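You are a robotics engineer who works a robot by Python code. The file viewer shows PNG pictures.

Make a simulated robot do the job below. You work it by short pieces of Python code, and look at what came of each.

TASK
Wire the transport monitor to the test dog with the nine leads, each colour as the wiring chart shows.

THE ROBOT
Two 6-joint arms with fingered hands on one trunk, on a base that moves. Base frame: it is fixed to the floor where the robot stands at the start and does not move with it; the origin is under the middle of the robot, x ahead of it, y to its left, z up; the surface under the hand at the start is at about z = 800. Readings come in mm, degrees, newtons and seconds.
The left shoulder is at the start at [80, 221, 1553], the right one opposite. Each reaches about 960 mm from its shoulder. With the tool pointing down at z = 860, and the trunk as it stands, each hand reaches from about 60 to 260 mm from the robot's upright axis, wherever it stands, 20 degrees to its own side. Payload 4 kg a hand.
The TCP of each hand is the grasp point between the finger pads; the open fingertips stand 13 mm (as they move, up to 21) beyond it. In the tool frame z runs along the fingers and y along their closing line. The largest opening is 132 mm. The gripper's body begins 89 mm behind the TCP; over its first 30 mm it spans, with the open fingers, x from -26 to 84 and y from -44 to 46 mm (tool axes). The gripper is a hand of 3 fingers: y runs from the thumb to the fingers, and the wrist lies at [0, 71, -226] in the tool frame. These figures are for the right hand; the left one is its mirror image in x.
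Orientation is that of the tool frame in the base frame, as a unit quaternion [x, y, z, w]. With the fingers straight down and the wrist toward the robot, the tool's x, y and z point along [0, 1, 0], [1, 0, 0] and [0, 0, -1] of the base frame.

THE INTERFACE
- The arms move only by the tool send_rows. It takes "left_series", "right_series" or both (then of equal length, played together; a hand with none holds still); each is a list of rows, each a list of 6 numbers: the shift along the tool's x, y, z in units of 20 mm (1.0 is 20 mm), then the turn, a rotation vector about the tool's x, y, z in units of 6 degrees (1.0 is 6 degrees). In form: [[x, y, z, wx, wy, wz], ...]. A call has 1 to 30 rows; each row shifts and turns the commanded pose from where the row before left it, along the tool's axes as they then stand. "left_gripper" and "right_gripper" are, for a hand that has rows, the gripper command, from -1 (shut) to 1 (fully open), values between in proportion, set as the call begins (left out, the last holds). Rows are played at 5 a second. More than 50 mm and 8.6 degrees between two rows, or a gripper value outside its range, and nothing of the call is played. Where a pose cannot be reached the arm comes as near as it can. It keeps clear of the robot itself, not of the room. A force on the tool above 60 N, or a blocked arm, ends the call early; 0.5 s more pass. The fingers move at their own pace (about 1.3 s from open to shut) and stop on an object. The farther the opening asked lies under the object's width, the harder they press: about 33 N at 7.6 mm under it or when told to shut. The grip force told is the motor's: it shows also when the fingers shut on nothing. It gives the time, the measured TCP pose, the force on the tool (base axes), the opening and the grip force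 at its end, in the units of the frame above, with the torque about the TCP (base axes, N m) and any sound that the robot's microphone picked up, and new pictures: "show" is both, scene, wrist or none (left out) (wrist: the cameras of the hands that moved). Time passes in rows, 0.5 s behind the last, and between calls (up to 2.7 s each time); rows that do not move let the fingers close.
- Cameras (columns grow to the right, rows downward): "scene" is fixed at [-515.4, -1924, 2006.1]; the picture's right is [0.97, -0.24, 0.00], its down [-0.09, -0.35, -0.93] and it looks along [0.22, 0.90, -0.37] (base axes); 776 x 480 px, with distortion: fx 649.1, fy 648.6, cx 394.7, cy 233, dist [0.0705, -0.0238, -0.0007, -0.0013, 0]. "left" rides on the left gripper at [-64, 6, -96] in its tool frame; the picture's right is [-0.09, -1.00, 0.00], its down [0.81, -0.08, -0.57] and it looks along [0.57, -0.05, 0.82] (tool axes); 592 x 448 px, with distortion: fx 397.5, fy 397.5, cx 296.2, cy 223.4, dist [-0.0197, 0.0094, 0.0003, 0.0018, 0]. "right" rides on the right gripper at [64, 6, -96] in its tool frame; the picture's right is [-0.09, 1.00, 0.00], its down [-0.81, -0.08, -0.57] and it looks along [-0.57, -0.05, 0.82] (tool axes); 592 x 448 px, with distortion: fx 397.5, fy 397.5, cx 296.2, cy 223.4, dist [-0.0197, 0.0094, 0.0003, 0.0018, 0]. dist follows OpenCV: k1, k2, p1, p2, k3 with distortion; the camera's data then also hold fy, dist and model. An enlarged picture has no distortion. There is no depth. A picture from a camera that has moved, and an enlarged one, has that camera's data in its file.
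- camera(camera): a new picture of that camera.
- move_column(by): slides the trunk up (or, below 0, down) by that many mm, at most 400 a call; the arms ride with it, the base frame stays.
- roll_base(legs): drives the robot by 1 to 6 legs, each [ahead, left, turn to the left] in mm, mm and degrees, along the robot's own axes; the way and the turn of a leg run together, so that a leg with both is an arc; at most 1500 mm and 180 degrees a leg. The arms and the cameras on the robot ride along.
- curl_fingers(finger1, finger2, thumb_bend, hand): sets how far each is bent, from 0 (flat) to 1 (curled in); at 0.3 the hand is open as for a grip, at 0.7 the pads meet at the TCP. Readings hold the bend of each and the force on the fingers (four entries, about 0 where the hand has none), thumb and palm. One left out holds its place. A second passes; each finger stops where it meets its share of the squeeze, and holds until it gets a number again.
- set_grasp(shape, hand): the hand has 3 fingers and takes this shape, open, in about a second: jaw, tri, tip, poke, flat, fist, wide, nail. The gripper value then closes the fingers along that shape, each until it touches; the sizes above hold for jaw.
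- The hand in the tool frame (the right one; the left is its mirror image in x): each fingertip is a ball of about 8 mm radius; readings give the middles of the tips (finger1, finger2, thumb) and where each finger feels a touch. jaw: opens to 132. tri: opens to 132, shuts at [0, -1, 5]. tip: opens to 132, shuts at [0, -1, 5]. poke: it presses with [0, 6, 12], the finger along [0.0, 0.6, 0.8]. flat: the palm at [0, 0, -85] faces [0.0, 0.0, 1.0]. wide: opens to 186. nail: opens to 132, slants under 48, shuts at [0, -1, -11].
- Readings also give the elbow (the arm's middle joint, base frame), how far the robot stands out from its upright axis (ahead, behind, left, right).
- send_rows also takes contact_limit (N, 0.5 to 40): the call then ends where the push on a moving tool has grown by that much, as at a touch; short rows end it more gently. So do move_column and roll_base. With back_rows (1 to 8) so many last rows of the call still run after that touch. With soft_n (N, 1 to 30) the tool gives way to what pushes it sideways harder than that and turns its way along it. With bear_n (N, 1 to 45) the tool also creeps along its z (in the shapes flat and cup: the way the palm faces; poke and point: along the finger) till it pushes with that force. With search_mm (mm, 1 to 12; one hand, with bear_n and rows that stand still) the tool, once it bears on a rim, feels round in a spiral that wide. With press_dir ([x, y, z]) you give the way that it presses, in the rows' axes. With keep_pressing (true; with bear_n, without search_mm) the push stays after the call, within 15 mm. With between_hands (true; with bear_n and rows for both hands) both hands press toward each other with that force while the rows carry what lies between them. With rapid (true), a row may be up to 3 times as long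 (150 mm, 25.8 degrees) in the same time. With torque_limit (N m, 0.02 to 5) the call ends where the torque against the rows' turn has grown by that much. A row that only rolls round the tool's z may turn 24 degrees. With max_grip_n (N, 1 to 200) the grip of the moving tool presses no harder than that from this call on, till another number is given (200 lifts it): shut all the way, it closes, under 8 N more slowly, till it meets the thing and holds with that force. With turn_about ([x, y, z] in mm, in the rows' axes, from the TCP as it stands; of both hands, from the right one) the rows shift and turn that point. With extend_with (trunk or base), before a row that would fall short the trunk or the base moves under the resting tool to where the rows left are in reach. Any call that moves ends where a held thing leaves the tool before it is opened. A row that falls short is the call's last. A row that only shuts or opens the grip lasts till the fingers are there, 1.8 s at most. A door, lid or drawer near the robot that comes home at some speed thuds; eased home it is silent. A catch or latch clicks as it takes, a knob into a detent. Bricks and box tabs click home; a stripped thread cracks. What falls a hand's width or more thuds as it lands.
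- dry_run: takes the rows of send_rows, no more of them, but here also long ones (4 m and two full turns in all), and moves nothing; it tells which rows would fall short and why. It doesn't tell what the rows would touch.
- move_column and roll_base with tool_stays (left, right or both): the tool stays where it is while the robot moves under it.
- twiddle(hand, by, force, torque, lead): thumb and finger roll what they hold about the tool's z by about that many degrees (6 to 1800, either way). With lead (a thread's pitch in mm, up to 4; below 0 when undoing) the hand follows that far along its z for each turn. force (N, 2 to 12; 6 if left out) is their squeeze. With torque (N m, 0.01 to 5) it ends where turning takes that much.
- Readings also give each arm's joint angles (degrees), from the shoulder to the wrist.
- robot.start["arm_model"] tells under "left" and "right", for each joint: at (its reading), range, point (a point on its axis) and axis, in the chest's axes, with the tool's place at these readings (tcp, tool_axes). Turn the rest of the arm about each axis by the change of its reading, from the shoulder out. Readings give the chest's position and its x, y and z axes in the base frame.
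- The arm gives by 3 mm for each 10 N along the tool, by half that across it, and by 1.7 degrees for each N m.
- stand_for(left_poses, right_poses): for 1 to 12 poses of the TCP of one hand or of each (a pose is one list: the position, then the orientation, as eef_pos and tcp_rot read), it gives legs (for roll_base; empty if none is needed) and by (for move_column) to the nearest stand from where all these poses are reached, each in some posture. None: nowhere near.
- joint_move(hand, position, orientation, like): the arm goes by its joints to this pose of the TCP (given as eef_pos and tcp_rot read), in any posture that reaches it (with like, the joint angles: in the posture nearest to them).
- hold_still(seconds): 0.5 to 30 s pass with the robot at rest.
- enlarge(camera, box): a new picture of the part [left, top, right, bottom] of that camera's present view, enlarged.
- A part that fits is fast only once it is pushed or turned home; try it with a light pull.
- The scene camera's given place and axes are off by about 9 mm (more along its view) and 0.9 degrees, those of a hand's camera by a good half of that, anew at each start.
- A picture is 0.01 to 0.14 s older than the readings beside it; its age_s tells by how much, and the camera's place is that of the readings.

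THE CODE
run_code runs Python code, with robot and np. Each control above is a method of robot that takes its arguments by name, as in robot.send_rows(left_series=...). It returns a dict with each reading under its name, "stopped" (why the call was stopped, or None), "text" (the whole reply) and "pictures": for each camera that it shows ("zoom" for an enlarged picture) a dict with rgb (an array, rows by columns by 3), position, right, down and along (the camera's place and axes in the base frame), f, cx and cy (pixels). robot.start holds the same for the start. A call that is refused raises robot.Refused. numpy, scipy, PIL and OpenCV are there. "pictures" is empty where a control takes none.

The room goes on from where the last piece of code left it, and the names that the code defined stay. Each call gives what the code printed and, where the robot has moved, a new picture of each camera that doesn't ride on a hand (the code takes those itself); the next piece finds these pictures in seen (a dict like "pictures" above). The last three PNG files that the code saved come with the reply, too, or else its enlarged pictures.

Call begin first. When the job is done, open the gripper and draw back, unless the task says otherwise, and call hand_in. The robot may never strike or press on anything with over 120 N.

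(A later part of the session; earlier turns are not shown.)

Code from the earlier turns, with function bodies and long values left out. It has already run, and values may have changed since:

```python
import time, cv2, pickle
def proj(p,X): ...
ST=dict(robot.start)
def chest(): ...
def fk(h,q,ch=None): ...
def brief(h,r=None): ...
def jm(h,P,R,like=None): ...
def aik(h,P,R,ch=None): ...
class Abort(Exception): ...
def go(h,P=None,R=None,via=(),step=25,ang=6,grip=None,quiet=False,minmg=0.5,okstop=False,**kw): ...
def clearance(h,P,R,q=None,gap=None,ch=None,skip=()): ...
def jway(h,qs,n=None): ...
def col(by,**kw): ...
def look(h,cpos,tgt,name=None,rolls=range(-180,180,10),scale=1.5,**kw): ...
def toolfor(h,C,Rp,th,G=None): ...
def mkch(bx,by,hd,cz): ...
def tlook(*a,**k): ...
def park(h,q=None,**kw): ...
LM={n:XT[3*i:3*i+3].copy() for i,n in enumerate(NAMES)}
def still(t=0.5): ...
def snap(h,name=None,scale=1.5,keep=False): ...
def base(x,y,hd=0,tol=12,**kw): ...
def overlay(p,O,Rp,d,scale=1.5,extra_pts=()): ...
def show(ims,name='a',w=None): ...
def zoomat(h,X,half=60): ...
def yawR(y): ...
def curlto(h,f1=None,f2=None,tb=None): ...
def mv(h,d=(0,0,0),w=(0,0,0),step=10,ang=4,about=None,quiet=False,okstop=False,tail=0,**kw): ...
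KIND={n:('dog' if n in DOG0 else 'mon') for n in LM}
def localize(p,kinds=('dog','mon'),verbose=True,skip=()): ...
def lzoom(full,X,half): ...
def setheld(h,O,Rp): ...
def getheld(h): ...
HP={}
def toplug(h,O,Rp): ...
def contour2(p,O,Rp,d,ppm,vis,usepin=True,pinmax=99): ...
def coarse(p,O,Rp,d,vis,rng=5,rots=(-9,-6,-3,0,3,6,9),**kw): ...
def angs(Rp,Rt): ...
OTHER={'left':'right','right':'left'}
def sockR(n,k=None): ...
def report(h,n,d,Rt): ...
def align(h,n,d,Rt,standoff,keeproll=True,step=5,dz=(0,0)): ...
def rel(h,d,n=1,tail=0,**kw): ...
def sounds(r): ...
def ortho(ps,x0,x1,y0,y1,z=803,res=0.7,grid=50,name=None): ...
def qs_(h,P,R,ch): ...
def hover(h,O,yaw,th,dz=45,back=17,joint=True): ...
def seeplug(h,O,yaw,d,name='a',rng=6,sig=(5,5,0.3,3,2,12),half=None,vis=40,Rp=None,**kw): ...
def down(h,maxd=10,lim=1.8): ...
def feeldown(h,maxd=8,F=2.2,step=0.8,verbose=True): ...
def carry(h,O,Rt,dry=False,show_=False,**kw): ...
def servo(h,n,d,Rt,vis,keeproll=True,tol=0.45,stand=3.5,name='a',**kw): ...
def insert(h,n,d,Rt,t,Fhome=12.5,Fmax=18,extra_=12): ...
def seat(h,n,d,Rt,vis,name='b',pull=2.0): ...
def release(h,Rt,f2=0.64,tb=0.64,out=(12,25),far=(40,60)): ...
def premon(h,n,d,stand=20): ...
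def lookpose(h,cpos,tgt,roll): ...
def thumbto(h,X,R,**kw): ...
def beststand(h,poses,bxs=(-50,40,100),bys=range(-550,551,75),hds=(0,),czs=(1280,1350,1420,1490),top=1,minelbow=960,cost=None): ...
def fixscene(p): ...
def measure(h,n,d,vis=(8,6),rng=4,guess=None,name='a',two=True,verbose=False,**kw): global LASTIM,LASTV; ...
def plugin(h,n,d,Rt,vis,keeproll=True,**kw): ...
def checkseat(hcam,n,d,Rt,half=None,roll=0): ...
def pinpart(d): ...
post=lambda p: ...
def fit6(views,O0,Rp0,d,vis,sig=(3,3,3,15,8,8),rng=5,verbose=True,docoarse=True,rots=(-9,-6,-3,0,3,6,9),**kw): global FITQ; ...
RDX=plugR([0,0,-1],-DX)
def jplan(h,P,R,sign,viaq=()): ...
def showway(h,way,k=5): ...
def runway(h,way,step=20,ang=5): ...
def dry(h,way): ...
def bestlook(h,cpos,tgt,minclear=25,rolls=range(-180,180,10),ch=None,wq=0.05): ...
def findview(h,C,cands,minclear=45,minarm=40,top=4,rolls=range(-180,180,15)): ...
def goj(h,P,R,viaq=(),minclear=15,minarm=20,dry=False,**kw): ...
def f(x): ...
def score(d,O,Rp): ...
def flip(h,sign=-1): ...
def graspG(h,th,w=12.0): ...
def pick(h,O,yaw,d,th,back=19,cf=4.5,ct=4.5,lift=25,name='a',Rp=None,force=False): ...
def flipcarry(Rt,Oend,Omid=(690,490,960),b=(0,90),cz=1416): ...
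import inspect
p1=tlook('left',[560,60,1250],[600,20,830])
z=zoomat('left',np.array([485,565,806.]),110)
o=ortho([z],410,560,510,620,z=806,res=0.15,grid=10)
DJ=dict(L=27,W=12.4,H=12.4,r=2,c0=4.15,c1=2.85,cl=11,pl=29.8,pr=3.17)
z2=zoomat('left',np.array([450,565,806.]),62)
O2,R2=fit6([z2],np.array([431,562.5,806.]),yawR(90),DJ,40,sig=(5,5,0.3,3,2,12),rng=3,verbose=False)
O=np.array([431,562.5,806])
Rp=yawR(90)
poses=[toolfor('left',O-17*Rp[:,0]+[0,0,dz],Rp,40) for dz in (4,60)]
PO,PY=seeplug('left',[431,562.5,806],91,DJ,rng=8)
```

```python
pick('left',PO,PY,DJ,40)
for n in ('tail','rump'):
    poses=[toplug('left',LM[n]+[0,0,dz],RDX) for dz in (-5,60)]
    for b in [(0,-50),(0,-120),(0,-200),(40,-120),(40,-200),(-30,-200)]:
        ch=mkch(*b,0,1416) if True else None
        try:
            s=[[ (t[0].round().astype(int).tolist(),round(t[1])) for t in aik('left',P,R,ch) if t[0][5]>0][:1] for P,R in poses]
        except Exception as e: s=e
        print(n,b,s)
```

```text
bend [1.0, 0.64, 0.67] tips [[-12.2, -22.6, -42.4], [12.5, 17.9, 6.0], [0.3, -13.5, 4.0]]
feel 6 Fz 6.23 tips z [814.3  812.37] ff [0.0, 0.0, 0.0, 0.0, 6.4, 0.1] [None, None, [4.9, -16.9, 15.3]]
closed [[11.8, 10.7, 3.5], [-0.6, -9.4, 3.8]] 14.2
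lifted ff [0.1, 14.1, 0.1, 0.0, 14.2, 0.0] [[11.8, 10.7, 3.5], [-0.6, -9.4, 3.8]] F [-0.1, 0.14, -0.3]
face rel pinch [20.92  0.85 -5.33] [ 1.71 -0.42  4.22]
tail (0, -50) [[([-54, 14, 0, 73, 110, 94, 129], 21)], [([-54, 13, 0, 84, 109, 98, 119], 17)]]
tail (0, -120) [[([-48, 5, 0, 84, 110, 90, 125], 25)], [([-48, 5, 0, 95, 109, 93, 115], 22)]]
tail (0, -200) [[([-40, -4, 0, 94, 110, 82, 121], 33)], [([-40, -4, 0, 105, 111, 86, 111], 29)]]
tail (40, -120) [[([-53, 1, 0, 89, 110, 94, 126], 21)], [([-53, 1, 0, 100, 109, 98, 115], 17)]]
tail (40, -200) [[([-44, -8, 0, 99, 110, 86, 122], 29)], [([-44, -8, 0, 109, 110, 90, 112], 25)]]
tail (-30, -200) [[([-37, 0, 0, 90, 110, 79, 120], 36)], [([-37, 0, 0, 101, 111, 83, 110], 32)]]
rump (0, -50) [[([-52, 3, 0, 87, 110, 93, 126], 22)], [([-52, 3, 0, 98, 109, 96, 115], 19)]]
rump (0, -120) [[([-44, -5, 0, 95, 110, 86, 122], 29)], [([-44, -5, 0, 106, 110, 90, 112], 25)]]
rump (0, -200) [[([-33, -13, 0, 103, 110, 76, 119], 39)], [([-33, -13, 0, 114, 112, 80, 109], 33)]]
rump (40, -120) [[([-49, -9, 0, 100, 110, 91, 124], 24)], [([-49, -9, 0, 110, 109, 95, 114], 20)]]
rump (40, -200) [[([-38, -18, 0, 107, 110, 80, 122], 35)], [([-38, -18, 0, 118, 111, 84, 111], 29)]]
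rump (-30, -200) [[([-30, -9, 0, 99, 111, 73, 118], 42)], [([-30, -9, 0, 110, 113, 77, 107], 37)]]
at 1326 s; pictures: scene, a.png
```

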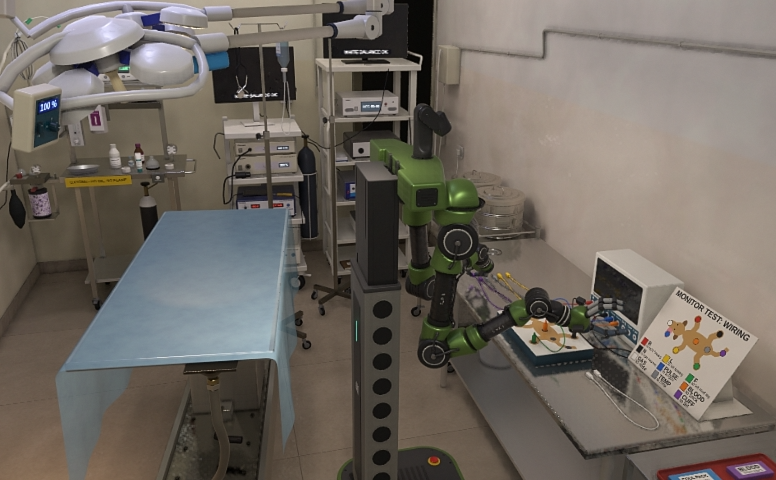

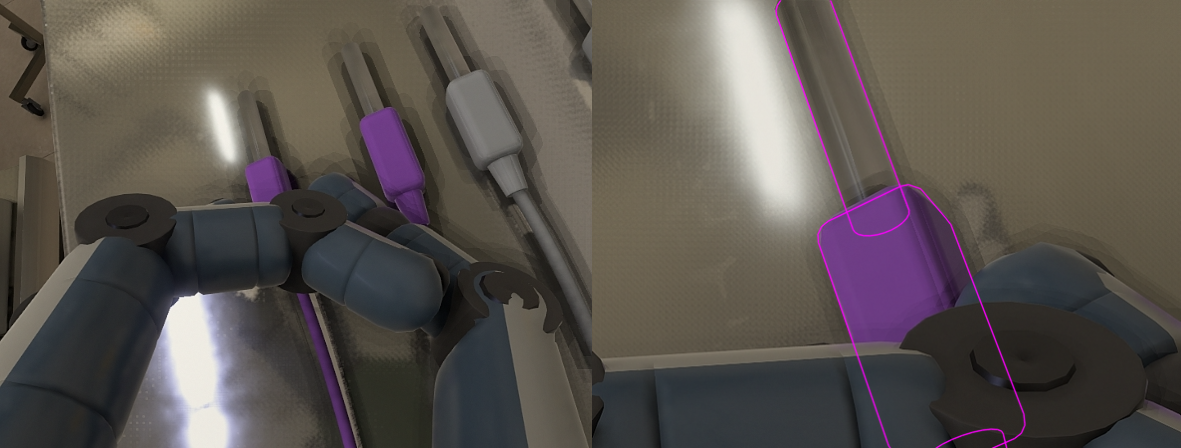

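```python
h='left'; O,Rp=getheld(h)
go(h,*toplug(h,[440,500,960],yawR(88)),via=[toplug(h,O+[-3,0,60],Rp)],step=15,ang=3,quiet=True)
col(1416-chest()[0][2],tool_stays=h); brief(h)
q=np.array(ST[h+'_joint angles'],float)
def pface(h,P,R): return P+R@HP[h][0]
for q1,q2 in [([28,-10,0,112,62,-18,100],[24,-12,0,114,64,22,98]),([24,-18,0,112,62,-18,100],[18,-20,0,114,64,22,98])]:
    way=jway(h,[np.array(q1,float),np.array(q2,float)])
    print(min(clearance(h,p,R_,qq,gap=12)[0] for p,R_,qq in way))
    for p,R_,qq in way[::max(1,len(way)//6)]+way[-1:]: print(qq.round(),pface(h,p,R_).round(),(R_@HP[h][1])[:,0].round(2))
```

```text
chest [ -17.9  -51.8 1414.9]
left p [442.9 477.1 970.3] z [ 0.1   0.76 -0.65] x [-0.52 -0.51 -0.68] F [0.5, -0.4, 0.7] gap 36.2 gf 14.4 q [ 29  -4   0 118   2 -70 101] stop: None
148.1
[ 29.  -4.   0. 117.   5. -66. 101.] [454. 490. 956.] [ 0.06  1.   -0.03]
[ 29.  -6.   0. 116.  19. -54. 101.] [500. 454. 954.] [ 0.14  0.98 -0.14]
[ 28.  -7.   0. 115.  34. -42. 100.] [534. 425. 962.] [ 0.18  0.95 -0.26]
[ 28.  -9.   0. 113.  48. -30. 100.] [553. 409. 975.] [ 0.2   0.9  -0.38]
[ 28. -10.   0. 112.  62. -18. 100.] [558. 406. 984.] [ 0.2   0.83 -0.53]
[ 27. -11.   0. 113.  63.  -3.  99.] [ 545.  440. 1014.] [ 0.1   0.86 -0.5 ]
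[ 25. -11.   0. 113.  63.  11.  99.] [ 520.  471. 1040.] [-0.01  0.87 -0.49]
[ 24. -12.   0. 114.  64.  22.  98.] [ 494.  490. 1056.] [-0.1   0.87 -0.49]
106.5
[ 29.  -5.   0. 117.   5. -66. 101.] [452. 487. 952.] [ 0.06  1.   -0.03]
[ 27.  -8.   0. 116.  19. -54. 101.] [489. 436. 933.] [ 0.15  0.97 -0.16]
[ 26. -11.   0. 115.  34. -42. 100.] [512. 392. 924.] [ 0.2   0.93 -0.3 ]
[ 25. -15.   0. 113.  48. -30. 100.] [520. 361. 919.] [ 0.21  0.87 -0.45]
[ 24. -18.   0. 112.  62. -18. 100.] [513. 344. 911.] [ 0.18  0.78 -0.6 ]
[ 22. -19.   0. 113.  63.  -3.  99.] [509. 376. 940.] [ 0.1   0.82 -0.56]
[ 20. -19.   0. 113.  63.  11.  99.] [493. 406. 967.] [ 0.01  0.85 -0.53]
[ 18. -20.   0. 114.  64.  22.  98.] [473. 426. 986.] [-0.07  0.85 -0.52]
at 1330 s; pictures: scene
```

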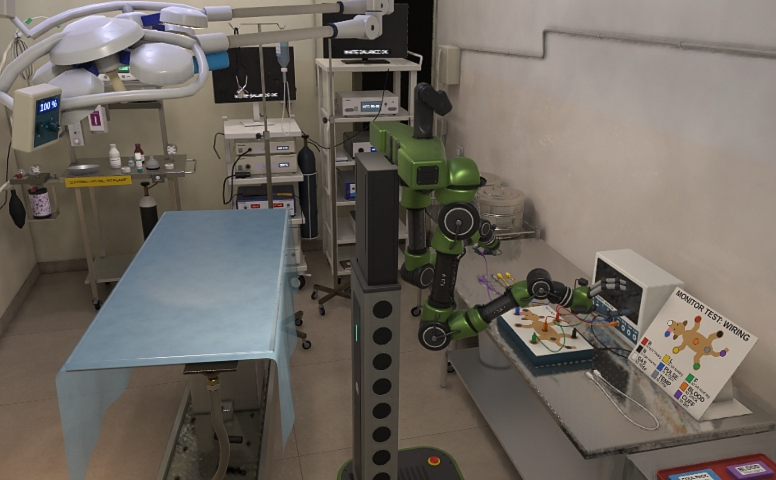

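```python
def flipnear(Rt,Oend,q1=(28,-10,0,112,62,-18,100),q2=(24,-12,0,114,64,22,98)):
    h='left'; q1=np.array(q1,float); q2=np.array(q2,float)
    cl=min(clearance(h,p,R_,qq,gap=12)[0] for p,R_,qq in jway(h,[q1,q2]))
    if cl<50: raise Abort(f'clearance {cl}')
    runway(h,jway(h,[q1])); P,R,_=fk(h,q2); jm(h,P,R,like=q2)
    way=jplan(h,*toplug(h,Oend,Rt),+1); cl=min(clearance(h,p,R_,qq,gap=12)[0] for p,R_,qq in way)
    if cl<50: raise Abort(f'clearance {cl}')
    runway(h,way); print(ST[h+'_fingertips'][1:],ST[h+'_grasp_force'])
flipnear(RDX,[480,330,1000])
z=robot.enlarge(camera='scene',box=[440,220,640,380]); show([snap('left')['rgb'],z['pictures']['zoom']['rgb']],'a')
```

```text
left p [ 544.2  395.1 1001.3] z [ 0.73  0.39 -0.56] x [ 0.22 -0.91 -0.34] F [0.1, -0.5, 0.0] gap 36.2 gf 15.0 q [ 28 -11   0 113  61 -18 101] stop: None
left p [ 484.7  472.  1069.8] z [ 0.57  0.76 -0.32] x [ 0.75 -0.64 -0.19] F [0.5, 0.1, -0.5] gap 36.2 gf 14.5 q [ 24 -13   0 115  65  22  98] stop: None
left p [ 467.4  332.3 1023.8] z [ 0.65  0.09 -0.76] x [ 0.69 -0.49  0.53] F [0.7, 0.0, -0.8] gap 36.2 gf 14.1 q [ 19 -16   0 134 153  52  60] stop: None
[[11.8, 10.7, 3.5], [-0.6, -9.4, 3.8]] 14.1
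at 1341 s; pictures: scene, a.png
```

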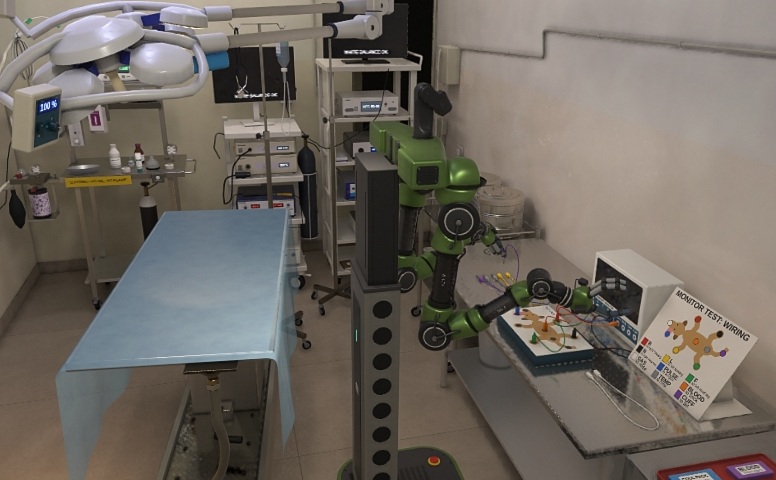

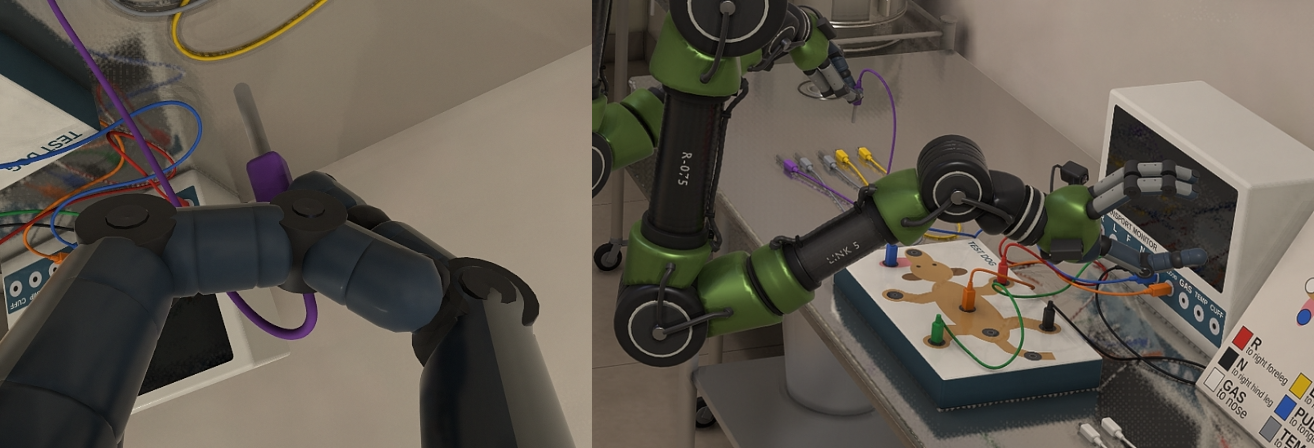

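```python
h='left'
go(h,*toplug(h,[450,170,1010],RDX),step=12,ang=3,quiet=True)
base(-10,-160); O,Rp=getheld(h); print(O)
go(h,*toplug(h,[450,-100,1000],RDX),step=12,ang=3,quiet=True); brief(h)
C=LM['tail']+[0,0,20]
def plan_left(P,R):
    return [t for t in aik('left',P,R) if t[0][5]>0][0]
z=robot.enlarge(camera='scene',box=[440,220,640,380]); show([snap('left')['rgb'],z['pictures']['zoom']['rgb']],'a')
o=findview('right',C,[C+[dx,dy,dz] for dx in (0,50,100) for dy in (-240,-290) for dz in (130,170)],top=8)
```

```text
base [-8.5, -163.4, -0.1] chest [  -6.3 -159.2 1416.2]
[ 462.02   61.21 1008.08]
left p [ 440.5  -98.5 1021.7] z [ 0.64  0.09 -0.76] x [ 0.69 -0.49  0.53] F [0.1, 0.0, -0.3] gap 36.2 gf 15.1 q [-50  -7   0 125 106 101  98] stop: None
(4.4, [537, -372, 1035], 15, 43, (115.6, 'table', 1), 144, [12, -7, 0, 104, 90, -69, 84])
(4.3, [537, -422, 1035], 30, 39, (126.7, 'table', 1), 177, [17, -6, 0, 108, 83, -67, 103])
(3.9, [537, -372, 995], 30, 44, (89.3, 'table', 0), 153, [9, -8, 0, 103, 87, -58, 96])
(3.8, [537, -422, 995], 30, 47, (95.0, 'table', 0), 183, [18, -6, 0, 100, 92, -66, 96])
(3.1, [587, -372, 1035], 15, 45, (122.6, 'table', 1), 154, [10, 3, 0, 101, 77, -70, 107])
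(2.8, [587, -422, 1035], 30, 44, (132.0, 'table', 0), 160, [14, 5, 0, 103, 69, -71, 125])
(2.7, [587, -372, 995], 15, 47, (91.5, 'table', 0), 158, [10, 3, 0, 95, 82, -68, 107])
(2.4, [587, -422, 995], 30, 46, (101.9, 'table', 0), 163, [15, 5, 0, 97, 73, -68, 126])
at 1351 s; pictures: scene, a.png
```

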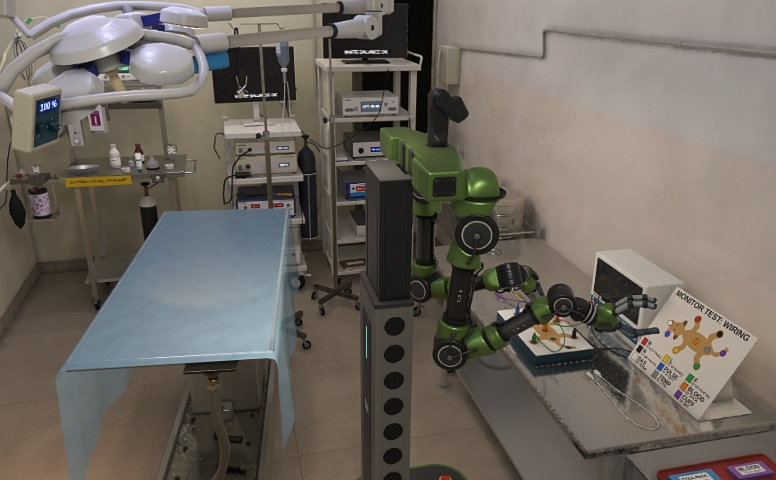

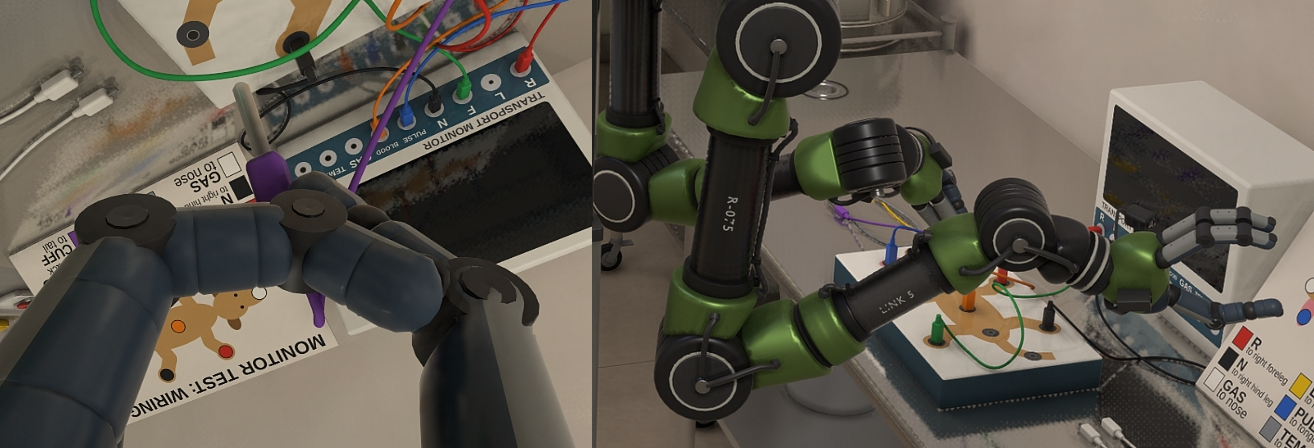

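```python
pl0=snap('left')
pr=look('right',[560,-385,1015],C,rolls=range(10,40,5))
def cmask(p,name):
    hsv=cv2.cvtColor(p['rgb'],cv2.COLOR_RGB2HSV).astype(int); H,S,V=hsv[...,0],hsv[...,1],hsv[...,2]
    if name=='green': return (H>55)&(H<85)&(S>120)&(V>50)
    if name=='purple': return (H>130)&(H<155)&(S>90)&(V>50)
    if name=='blue': return (H>102)&(H<118)&(S>150)&(V>70)
def carve(views,name,box,st=2.0):
    g=np.stack(np.meshgrid(*[np.arange(a,b,st) for a,b in box],indexing='ij'),-1).reshape(-1,3)
    for p in views:
        m=cmask(p,name); uv=np.round(proj(p,g)).astype(int); Hh,Ww=m.shape
        ok=(uv[:,0]>=0)&(uv[:,0]<Ww)&(uv[:,1]>=0)&(uv[:,1]<Hh); k=np.zeros(len(g),bool); k[ok]=cv2.dilate(m.astype(np.uint8),np.ones((3,3),np.uint8))[uv[ok,1],uv[ok,0]]>0
        g=g[k]
    return g
g=carve([p1,pr],'green',[(420,620),(-220,20),(845,980)])
for y in range(-200,20,15):
    s=g[np.abs(g[:,1]-y)<2]
    if len(s): 
        for lab in (s[:,0]<485,s[:,0]>=485):
            if lab.any(): print(y,s[lab].mean(0).round(),s[lab].std(0).round(),end=' | ')
        print()
show([pr['rgb']],'a',1.5) if False else show([cv2.resize(pr['rgb'],None,fx=1.5,fy=1.5)],'a')
```

```text
roll 30 P [ 553.03 -286.63  954.81]
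goj right [ 10.  -3.   0. 105.  75. -62. 114.] clear (109.6, 'table', 1) arm 156.0 z 954.0 1183.0
-170 [ 484. -170.  861.] [0. 0. 0.] | -170 [ 489. -170.  866.] [2. 0. 2.] | 
-155 [ 471. -155.  853.] [1. 1. 5.] | -155 [ 505. -155.  887.] [2. 1. 3.] | 
-140 [ 469. -140.  860.] [ 3.  0. 10.] | -140 [ 511. -140.  896.] [1. 0. 3.] | 
-125 [ 466. -125.  860.] [ 3.  1. 10.] | -125 [ 515. -125.  901.] [1. 1. 4.] | 
-110 [ 462. -110.  856.] [2. 0. 8.] | -110 [ 518. -110.  905.] [1. 0. 4.] | 
-95 [458. -95. 851.] [1. 1. 4.] | -95 [519. -95. 907.] [2. 1. 6.] | 
-80 [437. -80. 855.] [8. 0. 6.] | -80 [518. -80. 905.] [1. 0. 6.] | 
-65 [435. -65. 864.] [3. 1. 8.] | -65 [518. -65. 904.] [2. 1. 5.] | 
-50 [517. -50. 901.] [1. 0. 4.] | 
-20 [545. -20. 874.] [2. 0. 2.] | 
10 [618.  10. 846.] [0. 0. 1.] |
at 1356 s; pictures: scene, a.png
```

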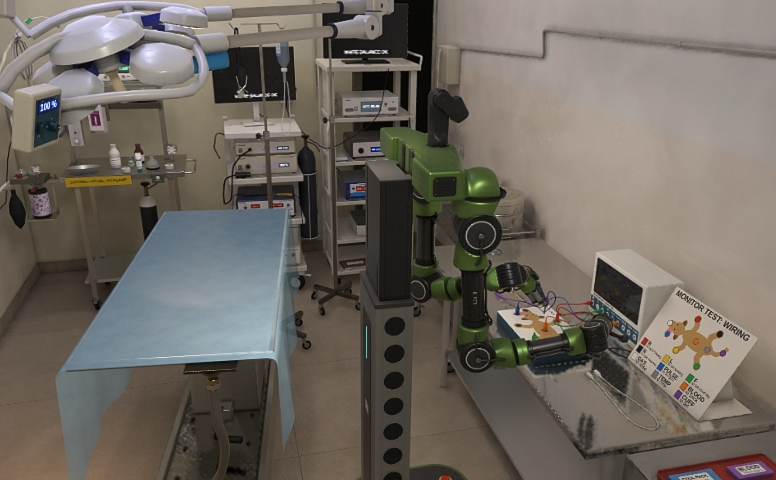

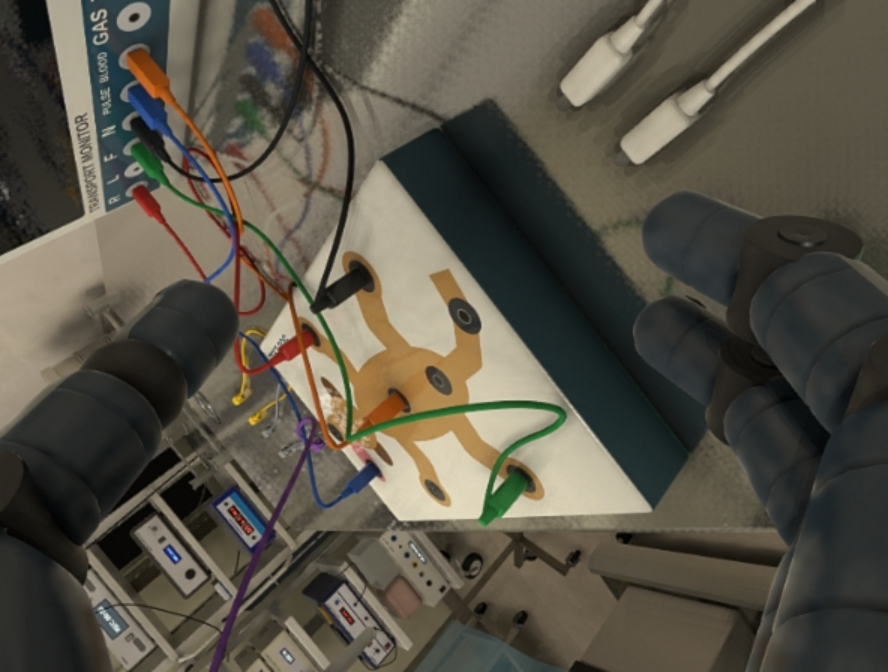

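```python
h='left'
go(h,*toplug(h,LM['tail']+[3,0,58],RDX),via=[toplug(h,LM['tail']+[6,0,140],RDX)],step=12,ang=3,quiet=True); brief(h)
show([snap('right')['rgb'],snap('left')['rgb']],'b')
def measure(h,n,d,vis=(8,6),rng=4,guess=None,name='a',two=True,verbose=False,**kw):
    still(); O,Rp=guess or getheld(h); kinds=(KIND[n],)
    views=[]; s=''; long_=d['pl']>20 and kw.get('usepin',True)
    for hh in ([h,OTHER[h]] if two else [h]):
        F=localize(snap(hh),kinds,verbose=False); tgt=O+Rp[:,0]*(13 if long_ else 7 if kw.get('usepin',True) else 0); s+=f" {hh} loc {F['loc'][0].round(1)}"
        dist=(tgt-F['position'])@F['along']; views.append(lzoom(F,tgt,max(22,397.5*(31 if long_ else 21)/dist)))
    O2,Rp2=fit6(views,O,Rp,d,vis,rng=rng,verbose=verbose,**kw); setheld(h,O2,Rp2)
    global LASTV,LASTIM; LASTV=views; LASTIM=np.hstack([overlay(z,O2,Rp2,d,0.75,[LM[n]]) for z in views])
    if name: show([overlay(z,O2,Rp2,d,1,[LM[n]]) for z in views],name)
    print(s,'fit',np.round(FITQ,2)); return O2,Rp2
measure('left','tail',DJ,vis=(8,10),rng=6); report('left','tail',DJ,RDX)
```

```text
left p [ 526.7 -128.2  925.4] z [ 0.65  0.08 -0.76] x [ 0.69 -0.49  0.53] F [0.1, -0.5, -0.5] gap 36.2 gf 14.7 q [-43   1   0 100 110  89 112] stop: None
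 left loc [ 0.1 -0.2  0.2] right loc [0.1 0.2 0.2] fit [0.85 0.07]
tip rel tail (axial,lat,up) [-29.16  -2.51   1.64] roll,pitch,yaw [ 0.28 -3.75 -2.5 ]
at 1360 s; pictures: scene, b.png, a.png
```

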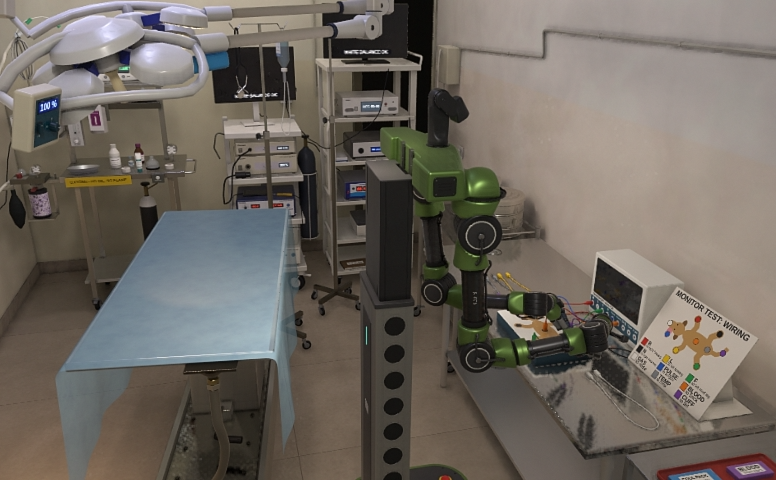

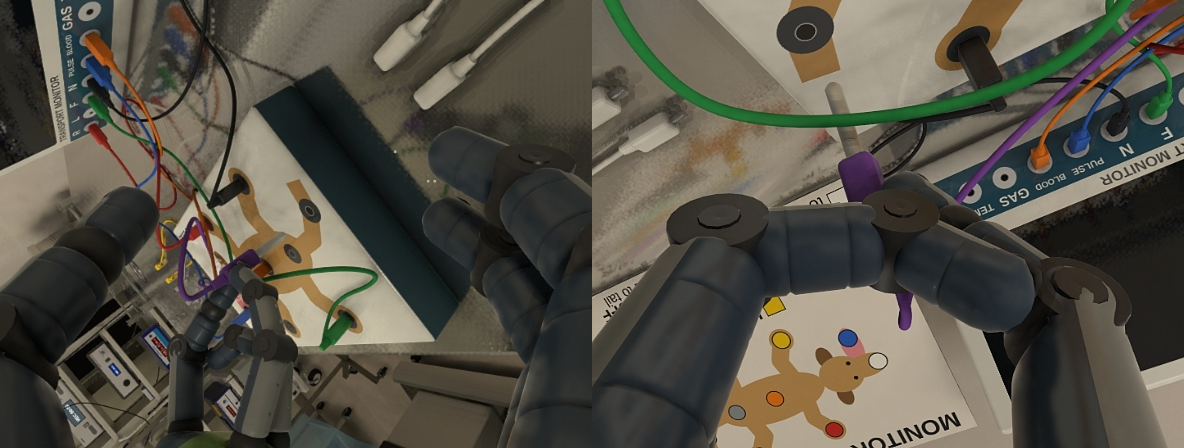

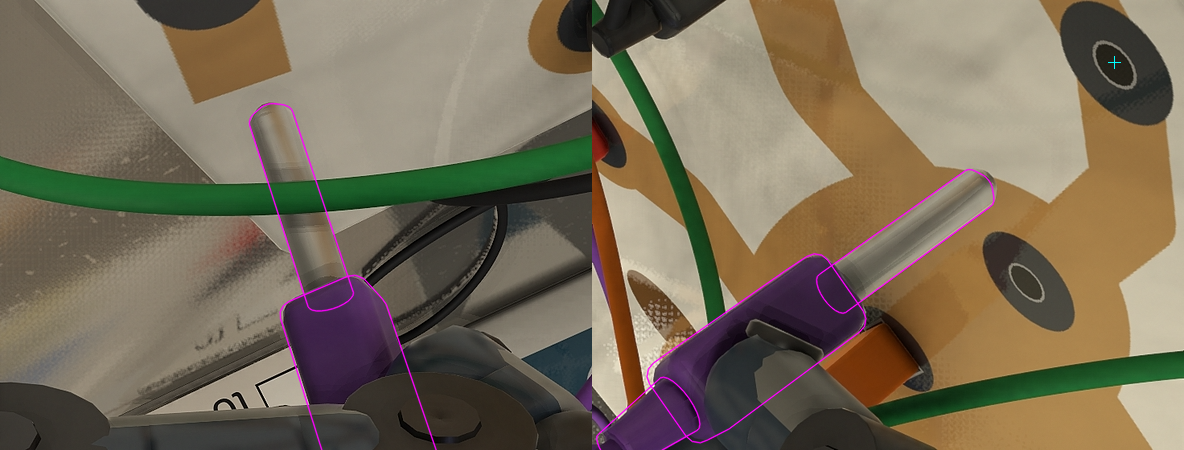

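```python
t=servo('left','tail',DJ,RDX,(8,10),keeproll=True,name='a'); print(ST['left_mean force'],ST['left_finger forces'])
```

```text
left loc [-0.1 -0.5  0. ] right loc [0.  0.2 0.3] fit [0.93 0.07]
tip rel tail (axial,lat,up) [-3.   -0.2  -0.04] roll,pitch,yaw [-1.2   0.13 -0.09]
[0.12, 0.48, -0.25] [0.0, 14.8, 0.1, 0.0, 14.7, 0.0]
at 1363 s; pictures: scene, a.png
```

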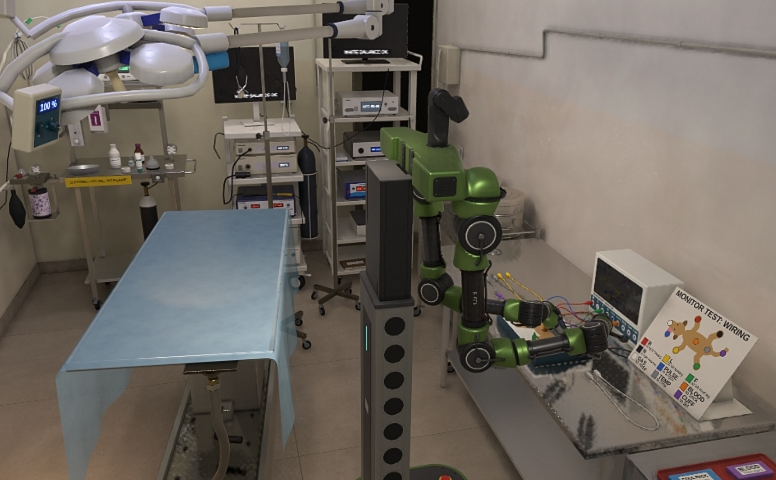

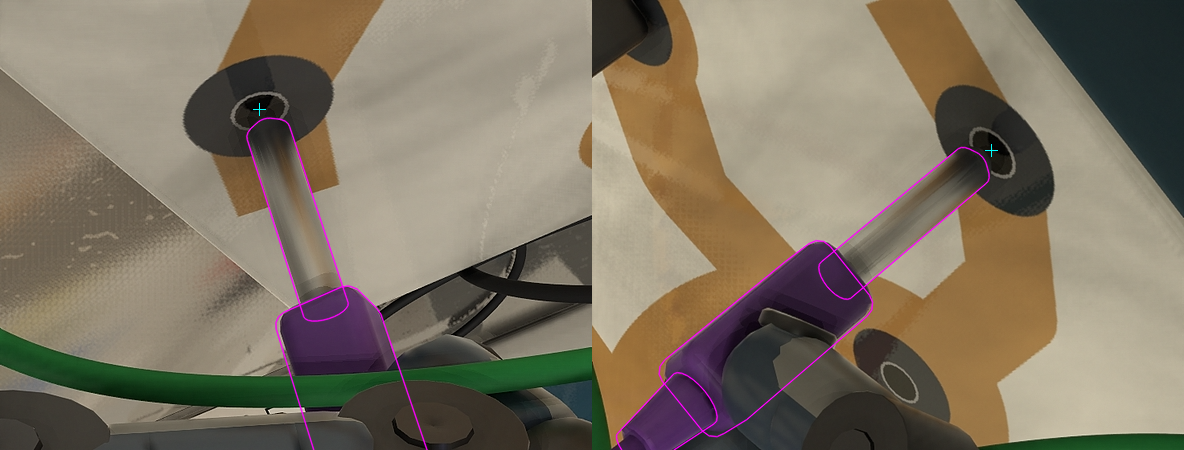

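```python
insert('left','tail',DJ,RDX,t); g=seat('left','tail',DJ,RDX,(8,10),name='a'); print(ST['left_finger forces'])
```

```text
0.0:0.1 1.5:-0.2 3.0:-0.2 4.5:0.3 6.0:-0.0 7.5:-0.1 9.0:0.5 10.5:2.0 12.0:3.8 13.5:2.9 15.0:2.5 16.5:2.8 18.0:4.2 19.5:5.3 21.0:6.8 22.5:8.0 24.0:9.5 25.5:8.7 27.0:8.2 28.5:8.7(-1,2) 30.0:8.3 31.5:8.0 33.0:8.3['heard: snap'] 34.5:9.0(0,2) 36.0:12.1 37.5:13.8 snapped True
pull -4.7 -3.9 -2.4 -0.7 1.4 1.8 4.0
 left loc [0. 0. 0.] right loc [-0.2  0.1 -0.3] fit [0.88 0.09]
face rel socket [-0.59 -0.21  0.28] [1.4  4.53 1.12]
[0.1, 16.5, 0.0, 0.1, 13.6, 0.0]
at 1389 s; pictures: scene, a.png
```

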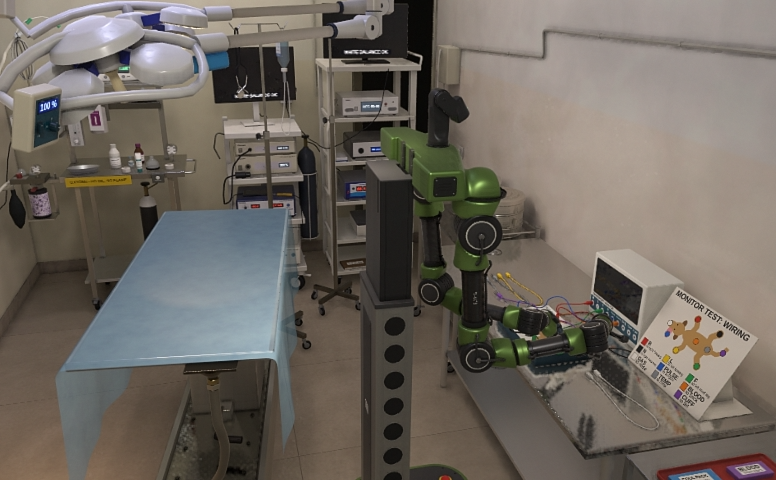

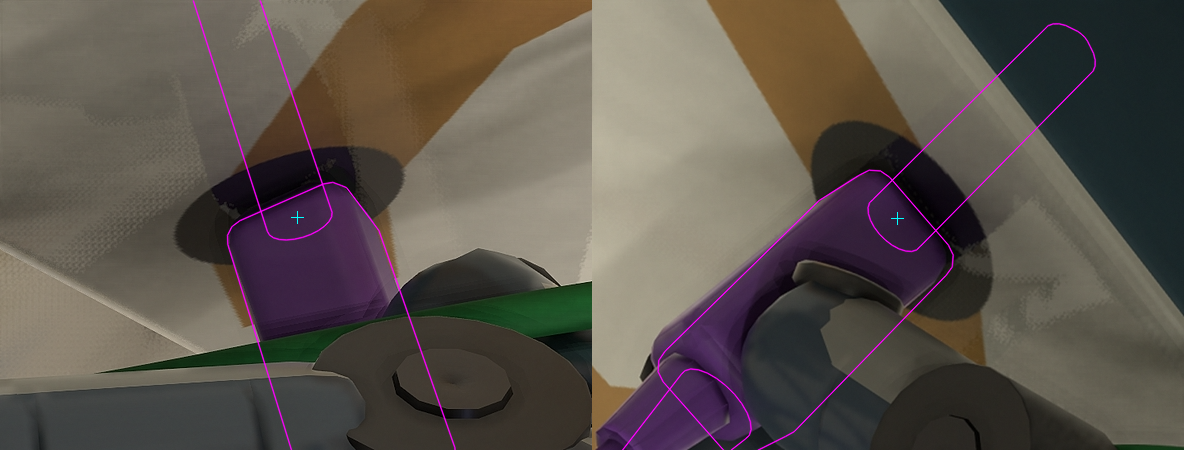

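```python
release('left',RDX,out=(22,24),far=None)
i1=snap('right')['rgb']; i2=snap('left')['rgb']
show([i1,i2],'a')
```

```text
released F [0.23, -0.63, -0.46] [0.0, 0.1, 0.0, 0.1, 0.0, 0.0]
F [0.9, -0.6, -0.3] ['stopped in row 4 (left hand): the held thing left the tool; the commanded pose is now the measured one']
at 1391 s; pictures: scene, a.png
```

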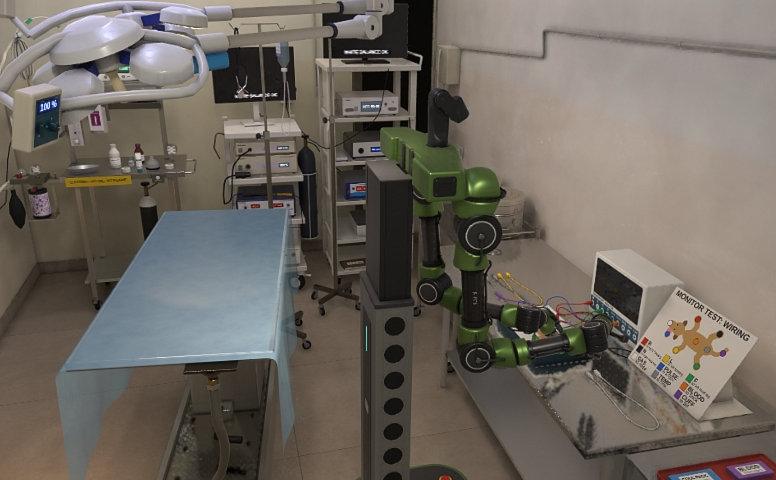

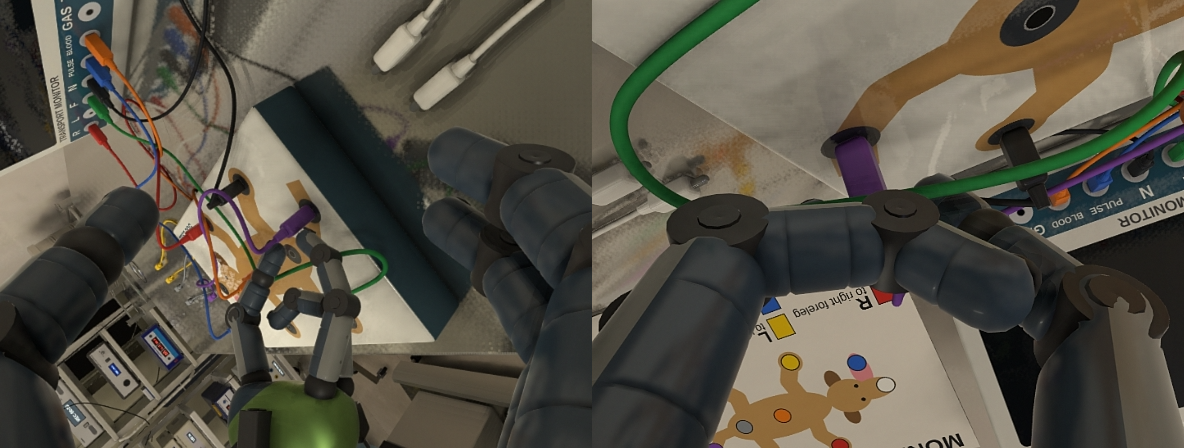

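```python
r=rel('left',[-14,0,25],4,1); print(sounds(r),ST['left_wrist_force'])
r=rel('left',[-10,0,80],5,1); print(sounds(r),ST['left_wrist_force'])
a,b=checkseat('right','tail',DJ,RDX); show([a,b],'a')
```

```text
[] [0.0, -0.2, -0.4]
[] [0.1, 0.3, -0.6]
tail face rel socket [-0.87 -0.13  0.28] [-0.87 -0.1  -1.89]
at 1395 s; pictures: scene, a.png
```

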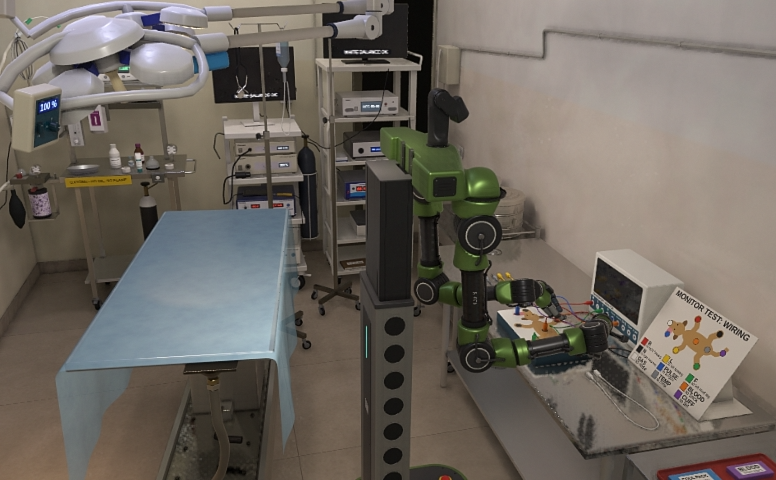

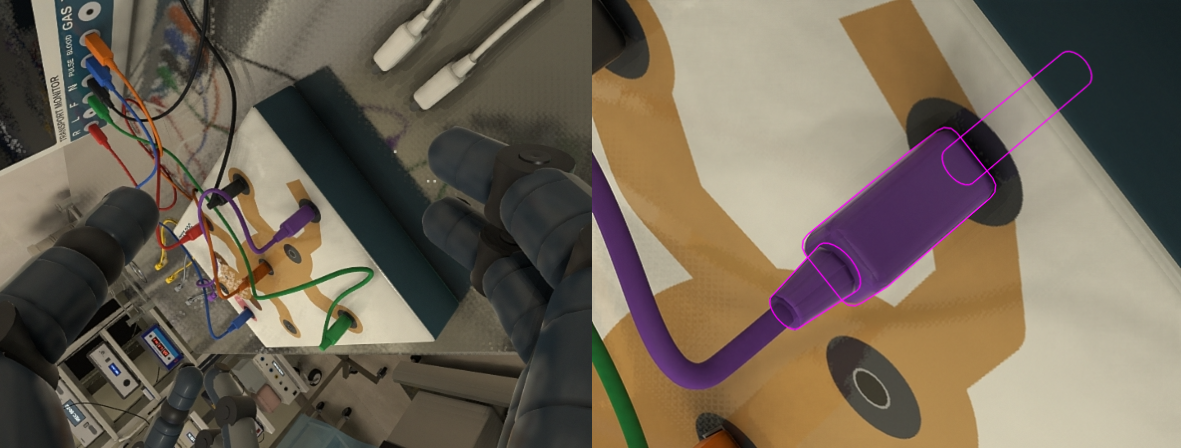

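```python
mv('right',[-30,-20,50],); park('right')
O,Rp=getheld('left')
go('left',*toplug('left',[530,50,1060],RDX),via=[toplug('left',[O[0],O[1],1050],RDX)],quiet=True)
base(-10,-20)
flip('left')
curlto('left',0.3,0.3,0.3)
p2=tlook('left',[500,330,1220],[520,340,800])
o2=ortho([p2],360,700,80,660,z=804,res=0.6)
show([p2['rgb']],'a'); show([o2],'c')
```

```text
right p [ 524.  -307.3 1002.7] z [ 0.39  0.55 -0.74] x [ 0.74 -0.66 -0.1 ] F [0.4, 0.1, 0.3] gap 84.1 gf 0.0 q [ 15  -6   0 117  72 -69 122] stop: None
   err [ 1.  -0.6 -2.5] 0.0
goj right [ 20. -14.   0. 140.   0. -62.  20.] clear (132.0, 'trolley', 1) arm 134.0 z 997.0 1194.0
base [-6.8, -15.0, 0.0] chest [  -7.4  -16.1 1414.8]
185.8
left p [ 618.8  158.9 1187.1] z [ 0.93  0.36 -0.1 ] x [ 0.28 -0.86 -0.43] F [-0.6, -0.4, -0.4] gap 35.0 gf 0.1 q [-17  -4   0 119  67  18  74] stop: None
left p [ 612.1   19.5 1131.9] z [ 0.95 -0.15 -0.26] x [-0.29 -0.66 -0.69] F [0.3, -1.4, -0.5] gap 35.0 gf 0.1 q [-17  -5   0 119  64 -21  76] stop: None
bend [0.32, 0.3, 0.3] tips [[-11.4, 70.9, 6.1], [11.8, 74.2, 5.2], [0.3, -75.5, 4.7]]
roll -80 P [ 505.83  334.72 1104.71]
goj left [  3.   8.   0. 132. -14. -90. 142.] clear (158.5, 'monitor', 2) arm 283.0 z 1096.0 1133.0
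at 1421 s; pictures: scene, a.png, c.png
```

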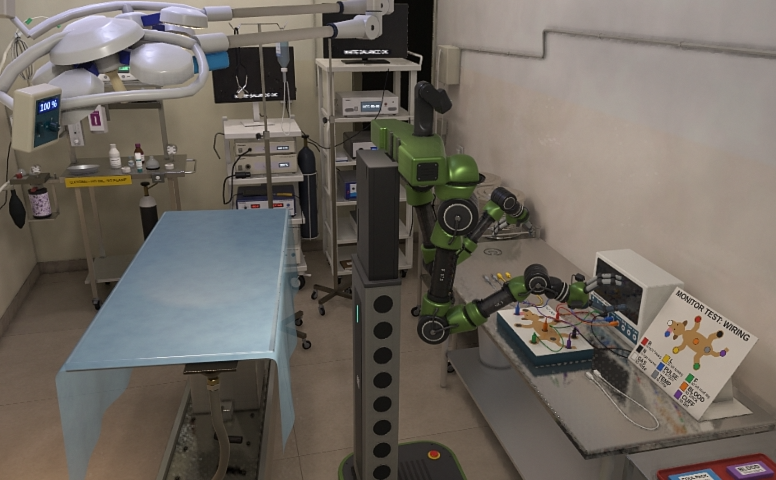

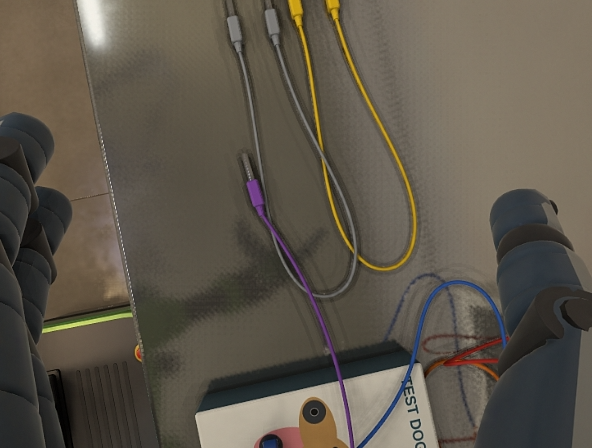

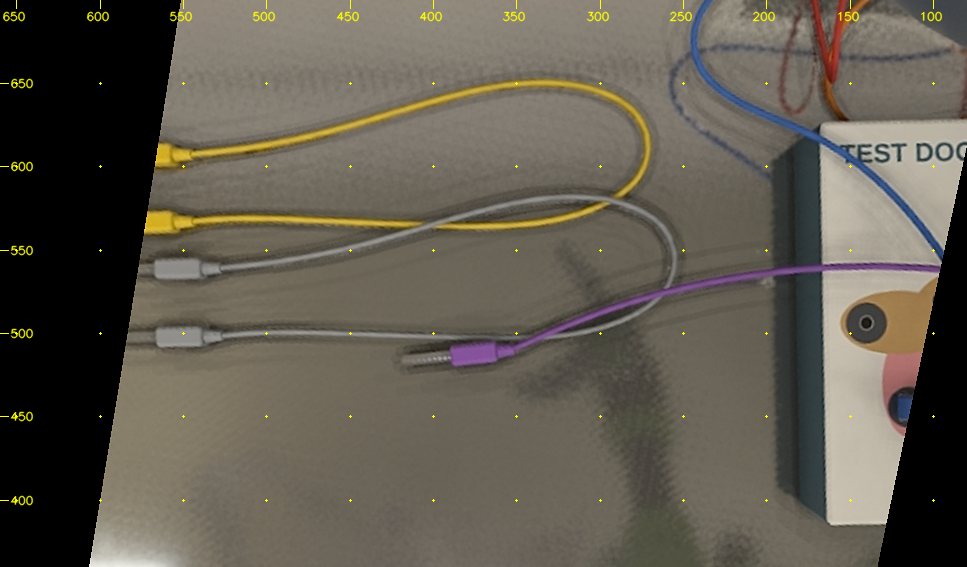

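```python
O=np.array([486.5,389,806]); Rp=yawR(95)
poses=[toolfor('left',O-17*Rp[:,0]+[dx,0,dz],Rp,45) for dx,dz in ((0,4),(-30,4),(0,60))]
r=beststand('left',poses,bxs=(-30,0),bys=range(-250,1,50),czs=(1350,1416),top=12)
for t in r: print(t)
P,R=poses[0]; print([(t[0].round(),round(t[1]),clearance('left',P,R,t[0])) for t in aik('left',P,R)])
```

```text
(47, -30, -250, 0, 1350, [[34, 14, 0, 83, 0, -57, 108], [36, 10, 0, 88, 1, -58, 105], [34, 15, 0, 91, 0, -66, 108]])
(35, -30, -250, 0, 1416, [[34, 15, 0, 71, 0, -45, 108], [36, 11, 0, 76, 2, -47, 105], [34, 14, 0, 81, 0, -55, 108]])
(48, -30, -200, 0, 1350, [[28, 10, 0, 88, -4, -58, 114], [30, 6, 0, 94, -3, -59, 112], [28, 11, 0, 97, -4, -67, 113]])
(37, -30, -200, 0, 1416, [[28, 10, 0, 77, -5, -47, 115], [30, 6, 0, 82, -3, -48, 112], [28, 10, 0, 87, -4, -57, 114]])
(46, -30, -150, 0, 1350, [[23, 6, 0, 93, -9, -60, 121], [24, 2, 0, 98, -7, -60, 119], [23, 8, 0, 101, -8, -69, 119]])
(39, -30, -150, 0, 1416, [[23, 7, 0, 81, -10, -49, 123], [24, 3, 0, 86, -8, -50, 120], [23, 6, 0, 91, -9, -58, 121]])
(43, -30, -100, 0, 1350, [[16, 4, 0, 96, -13, -62, 128], [17, -1, 0, 101, -12, -62, 126], [16, 5, 0, 104, -12, -71, 125]])
(41, -30, -100, 0, 1416, [[16, 4, 0, 84, -15, -51, 131], [17, 0, 0, 89, -14, -51, 129], [16, 4, 0, 94, -13, -60, 128]])
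(37, -30, -50, 0, 1350, [[9, 2, 0, 98, -18, -64, 135], [10, -2, 0, 103, -17, -64, 134], [9, 3, 0, 106, -17, -73, 132]])
(33, -30, -50, 0, 1416, [[9, 3, 0, 86, -20, -53, 139], [10, -2, 0, 91, -19, -54, 138], [9, 2, 0, 96, -18, -62, 136]])
(30, -30, 0, 0, 1350, [[2, 1, 0, 99, -22, -66, 142], [2, -3, 0, 104, -22, -67, 142], [2, 3, 0, 107, -21, -75, 139]])
(48, 0, -250, 0, 1350, [[36, 10, 0, 88, 1, -58, 105], [38, 6, 0, 93, 3, -59, 102], [36, 11, 0, 96, 1, -67, 105]])
[(array([  4.,  -1.,   0.,  90., -23., -56., 144.]), 28, (-9.6, 'table', 9)), (array([  4.,  -1.,   0.,  90., 157.,  56., -36.]), 7, (-9.6, 'table', 9))]
at 1421 s; pictures: none, as the robot has not moved
```

```python
base(-10,-130); col(1380-chest()[0][2])
curlto('left',0.45,0.58,0.58)
hover('left',O,95,45,dz=55)
PO,PY=seeplug('left',O,95,DJ,rng=8,sig=(5,5,1.0,10,8,12),half=110); print(FITQ)
```

```text
base [-15.9, -134.7, -0.2] chest [ -11.5 -130.  1414.3]
chest [ -11.7 -131.7 1381. ]
bend [0.45, 0.56, 0.57] tips [[-12.0, 50.1, 6.1], [11.7, 30.9, 5.9], [0.7, -31.8, 5.1]]
goj left [ 21.   4.   0.  99. -10. -64. 122.] clear (42.2, 'table', 2) arm 311.0 z 867.0 1052.0
fit6 [ 1.08  0.21 -0.38  2.18 -1.9   0.59] coarse [(0.7, [-0.7, -1.0], 0)] pts [(297, 303)] med 0.04
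plug at [486.2  390.06 805.62] yaw 95.6 roll,pitch [ 2.17 -1.91]
(0.9801980198019802, 0.038011226153151875)
at 1429 s; pictures: scene, a.png
```

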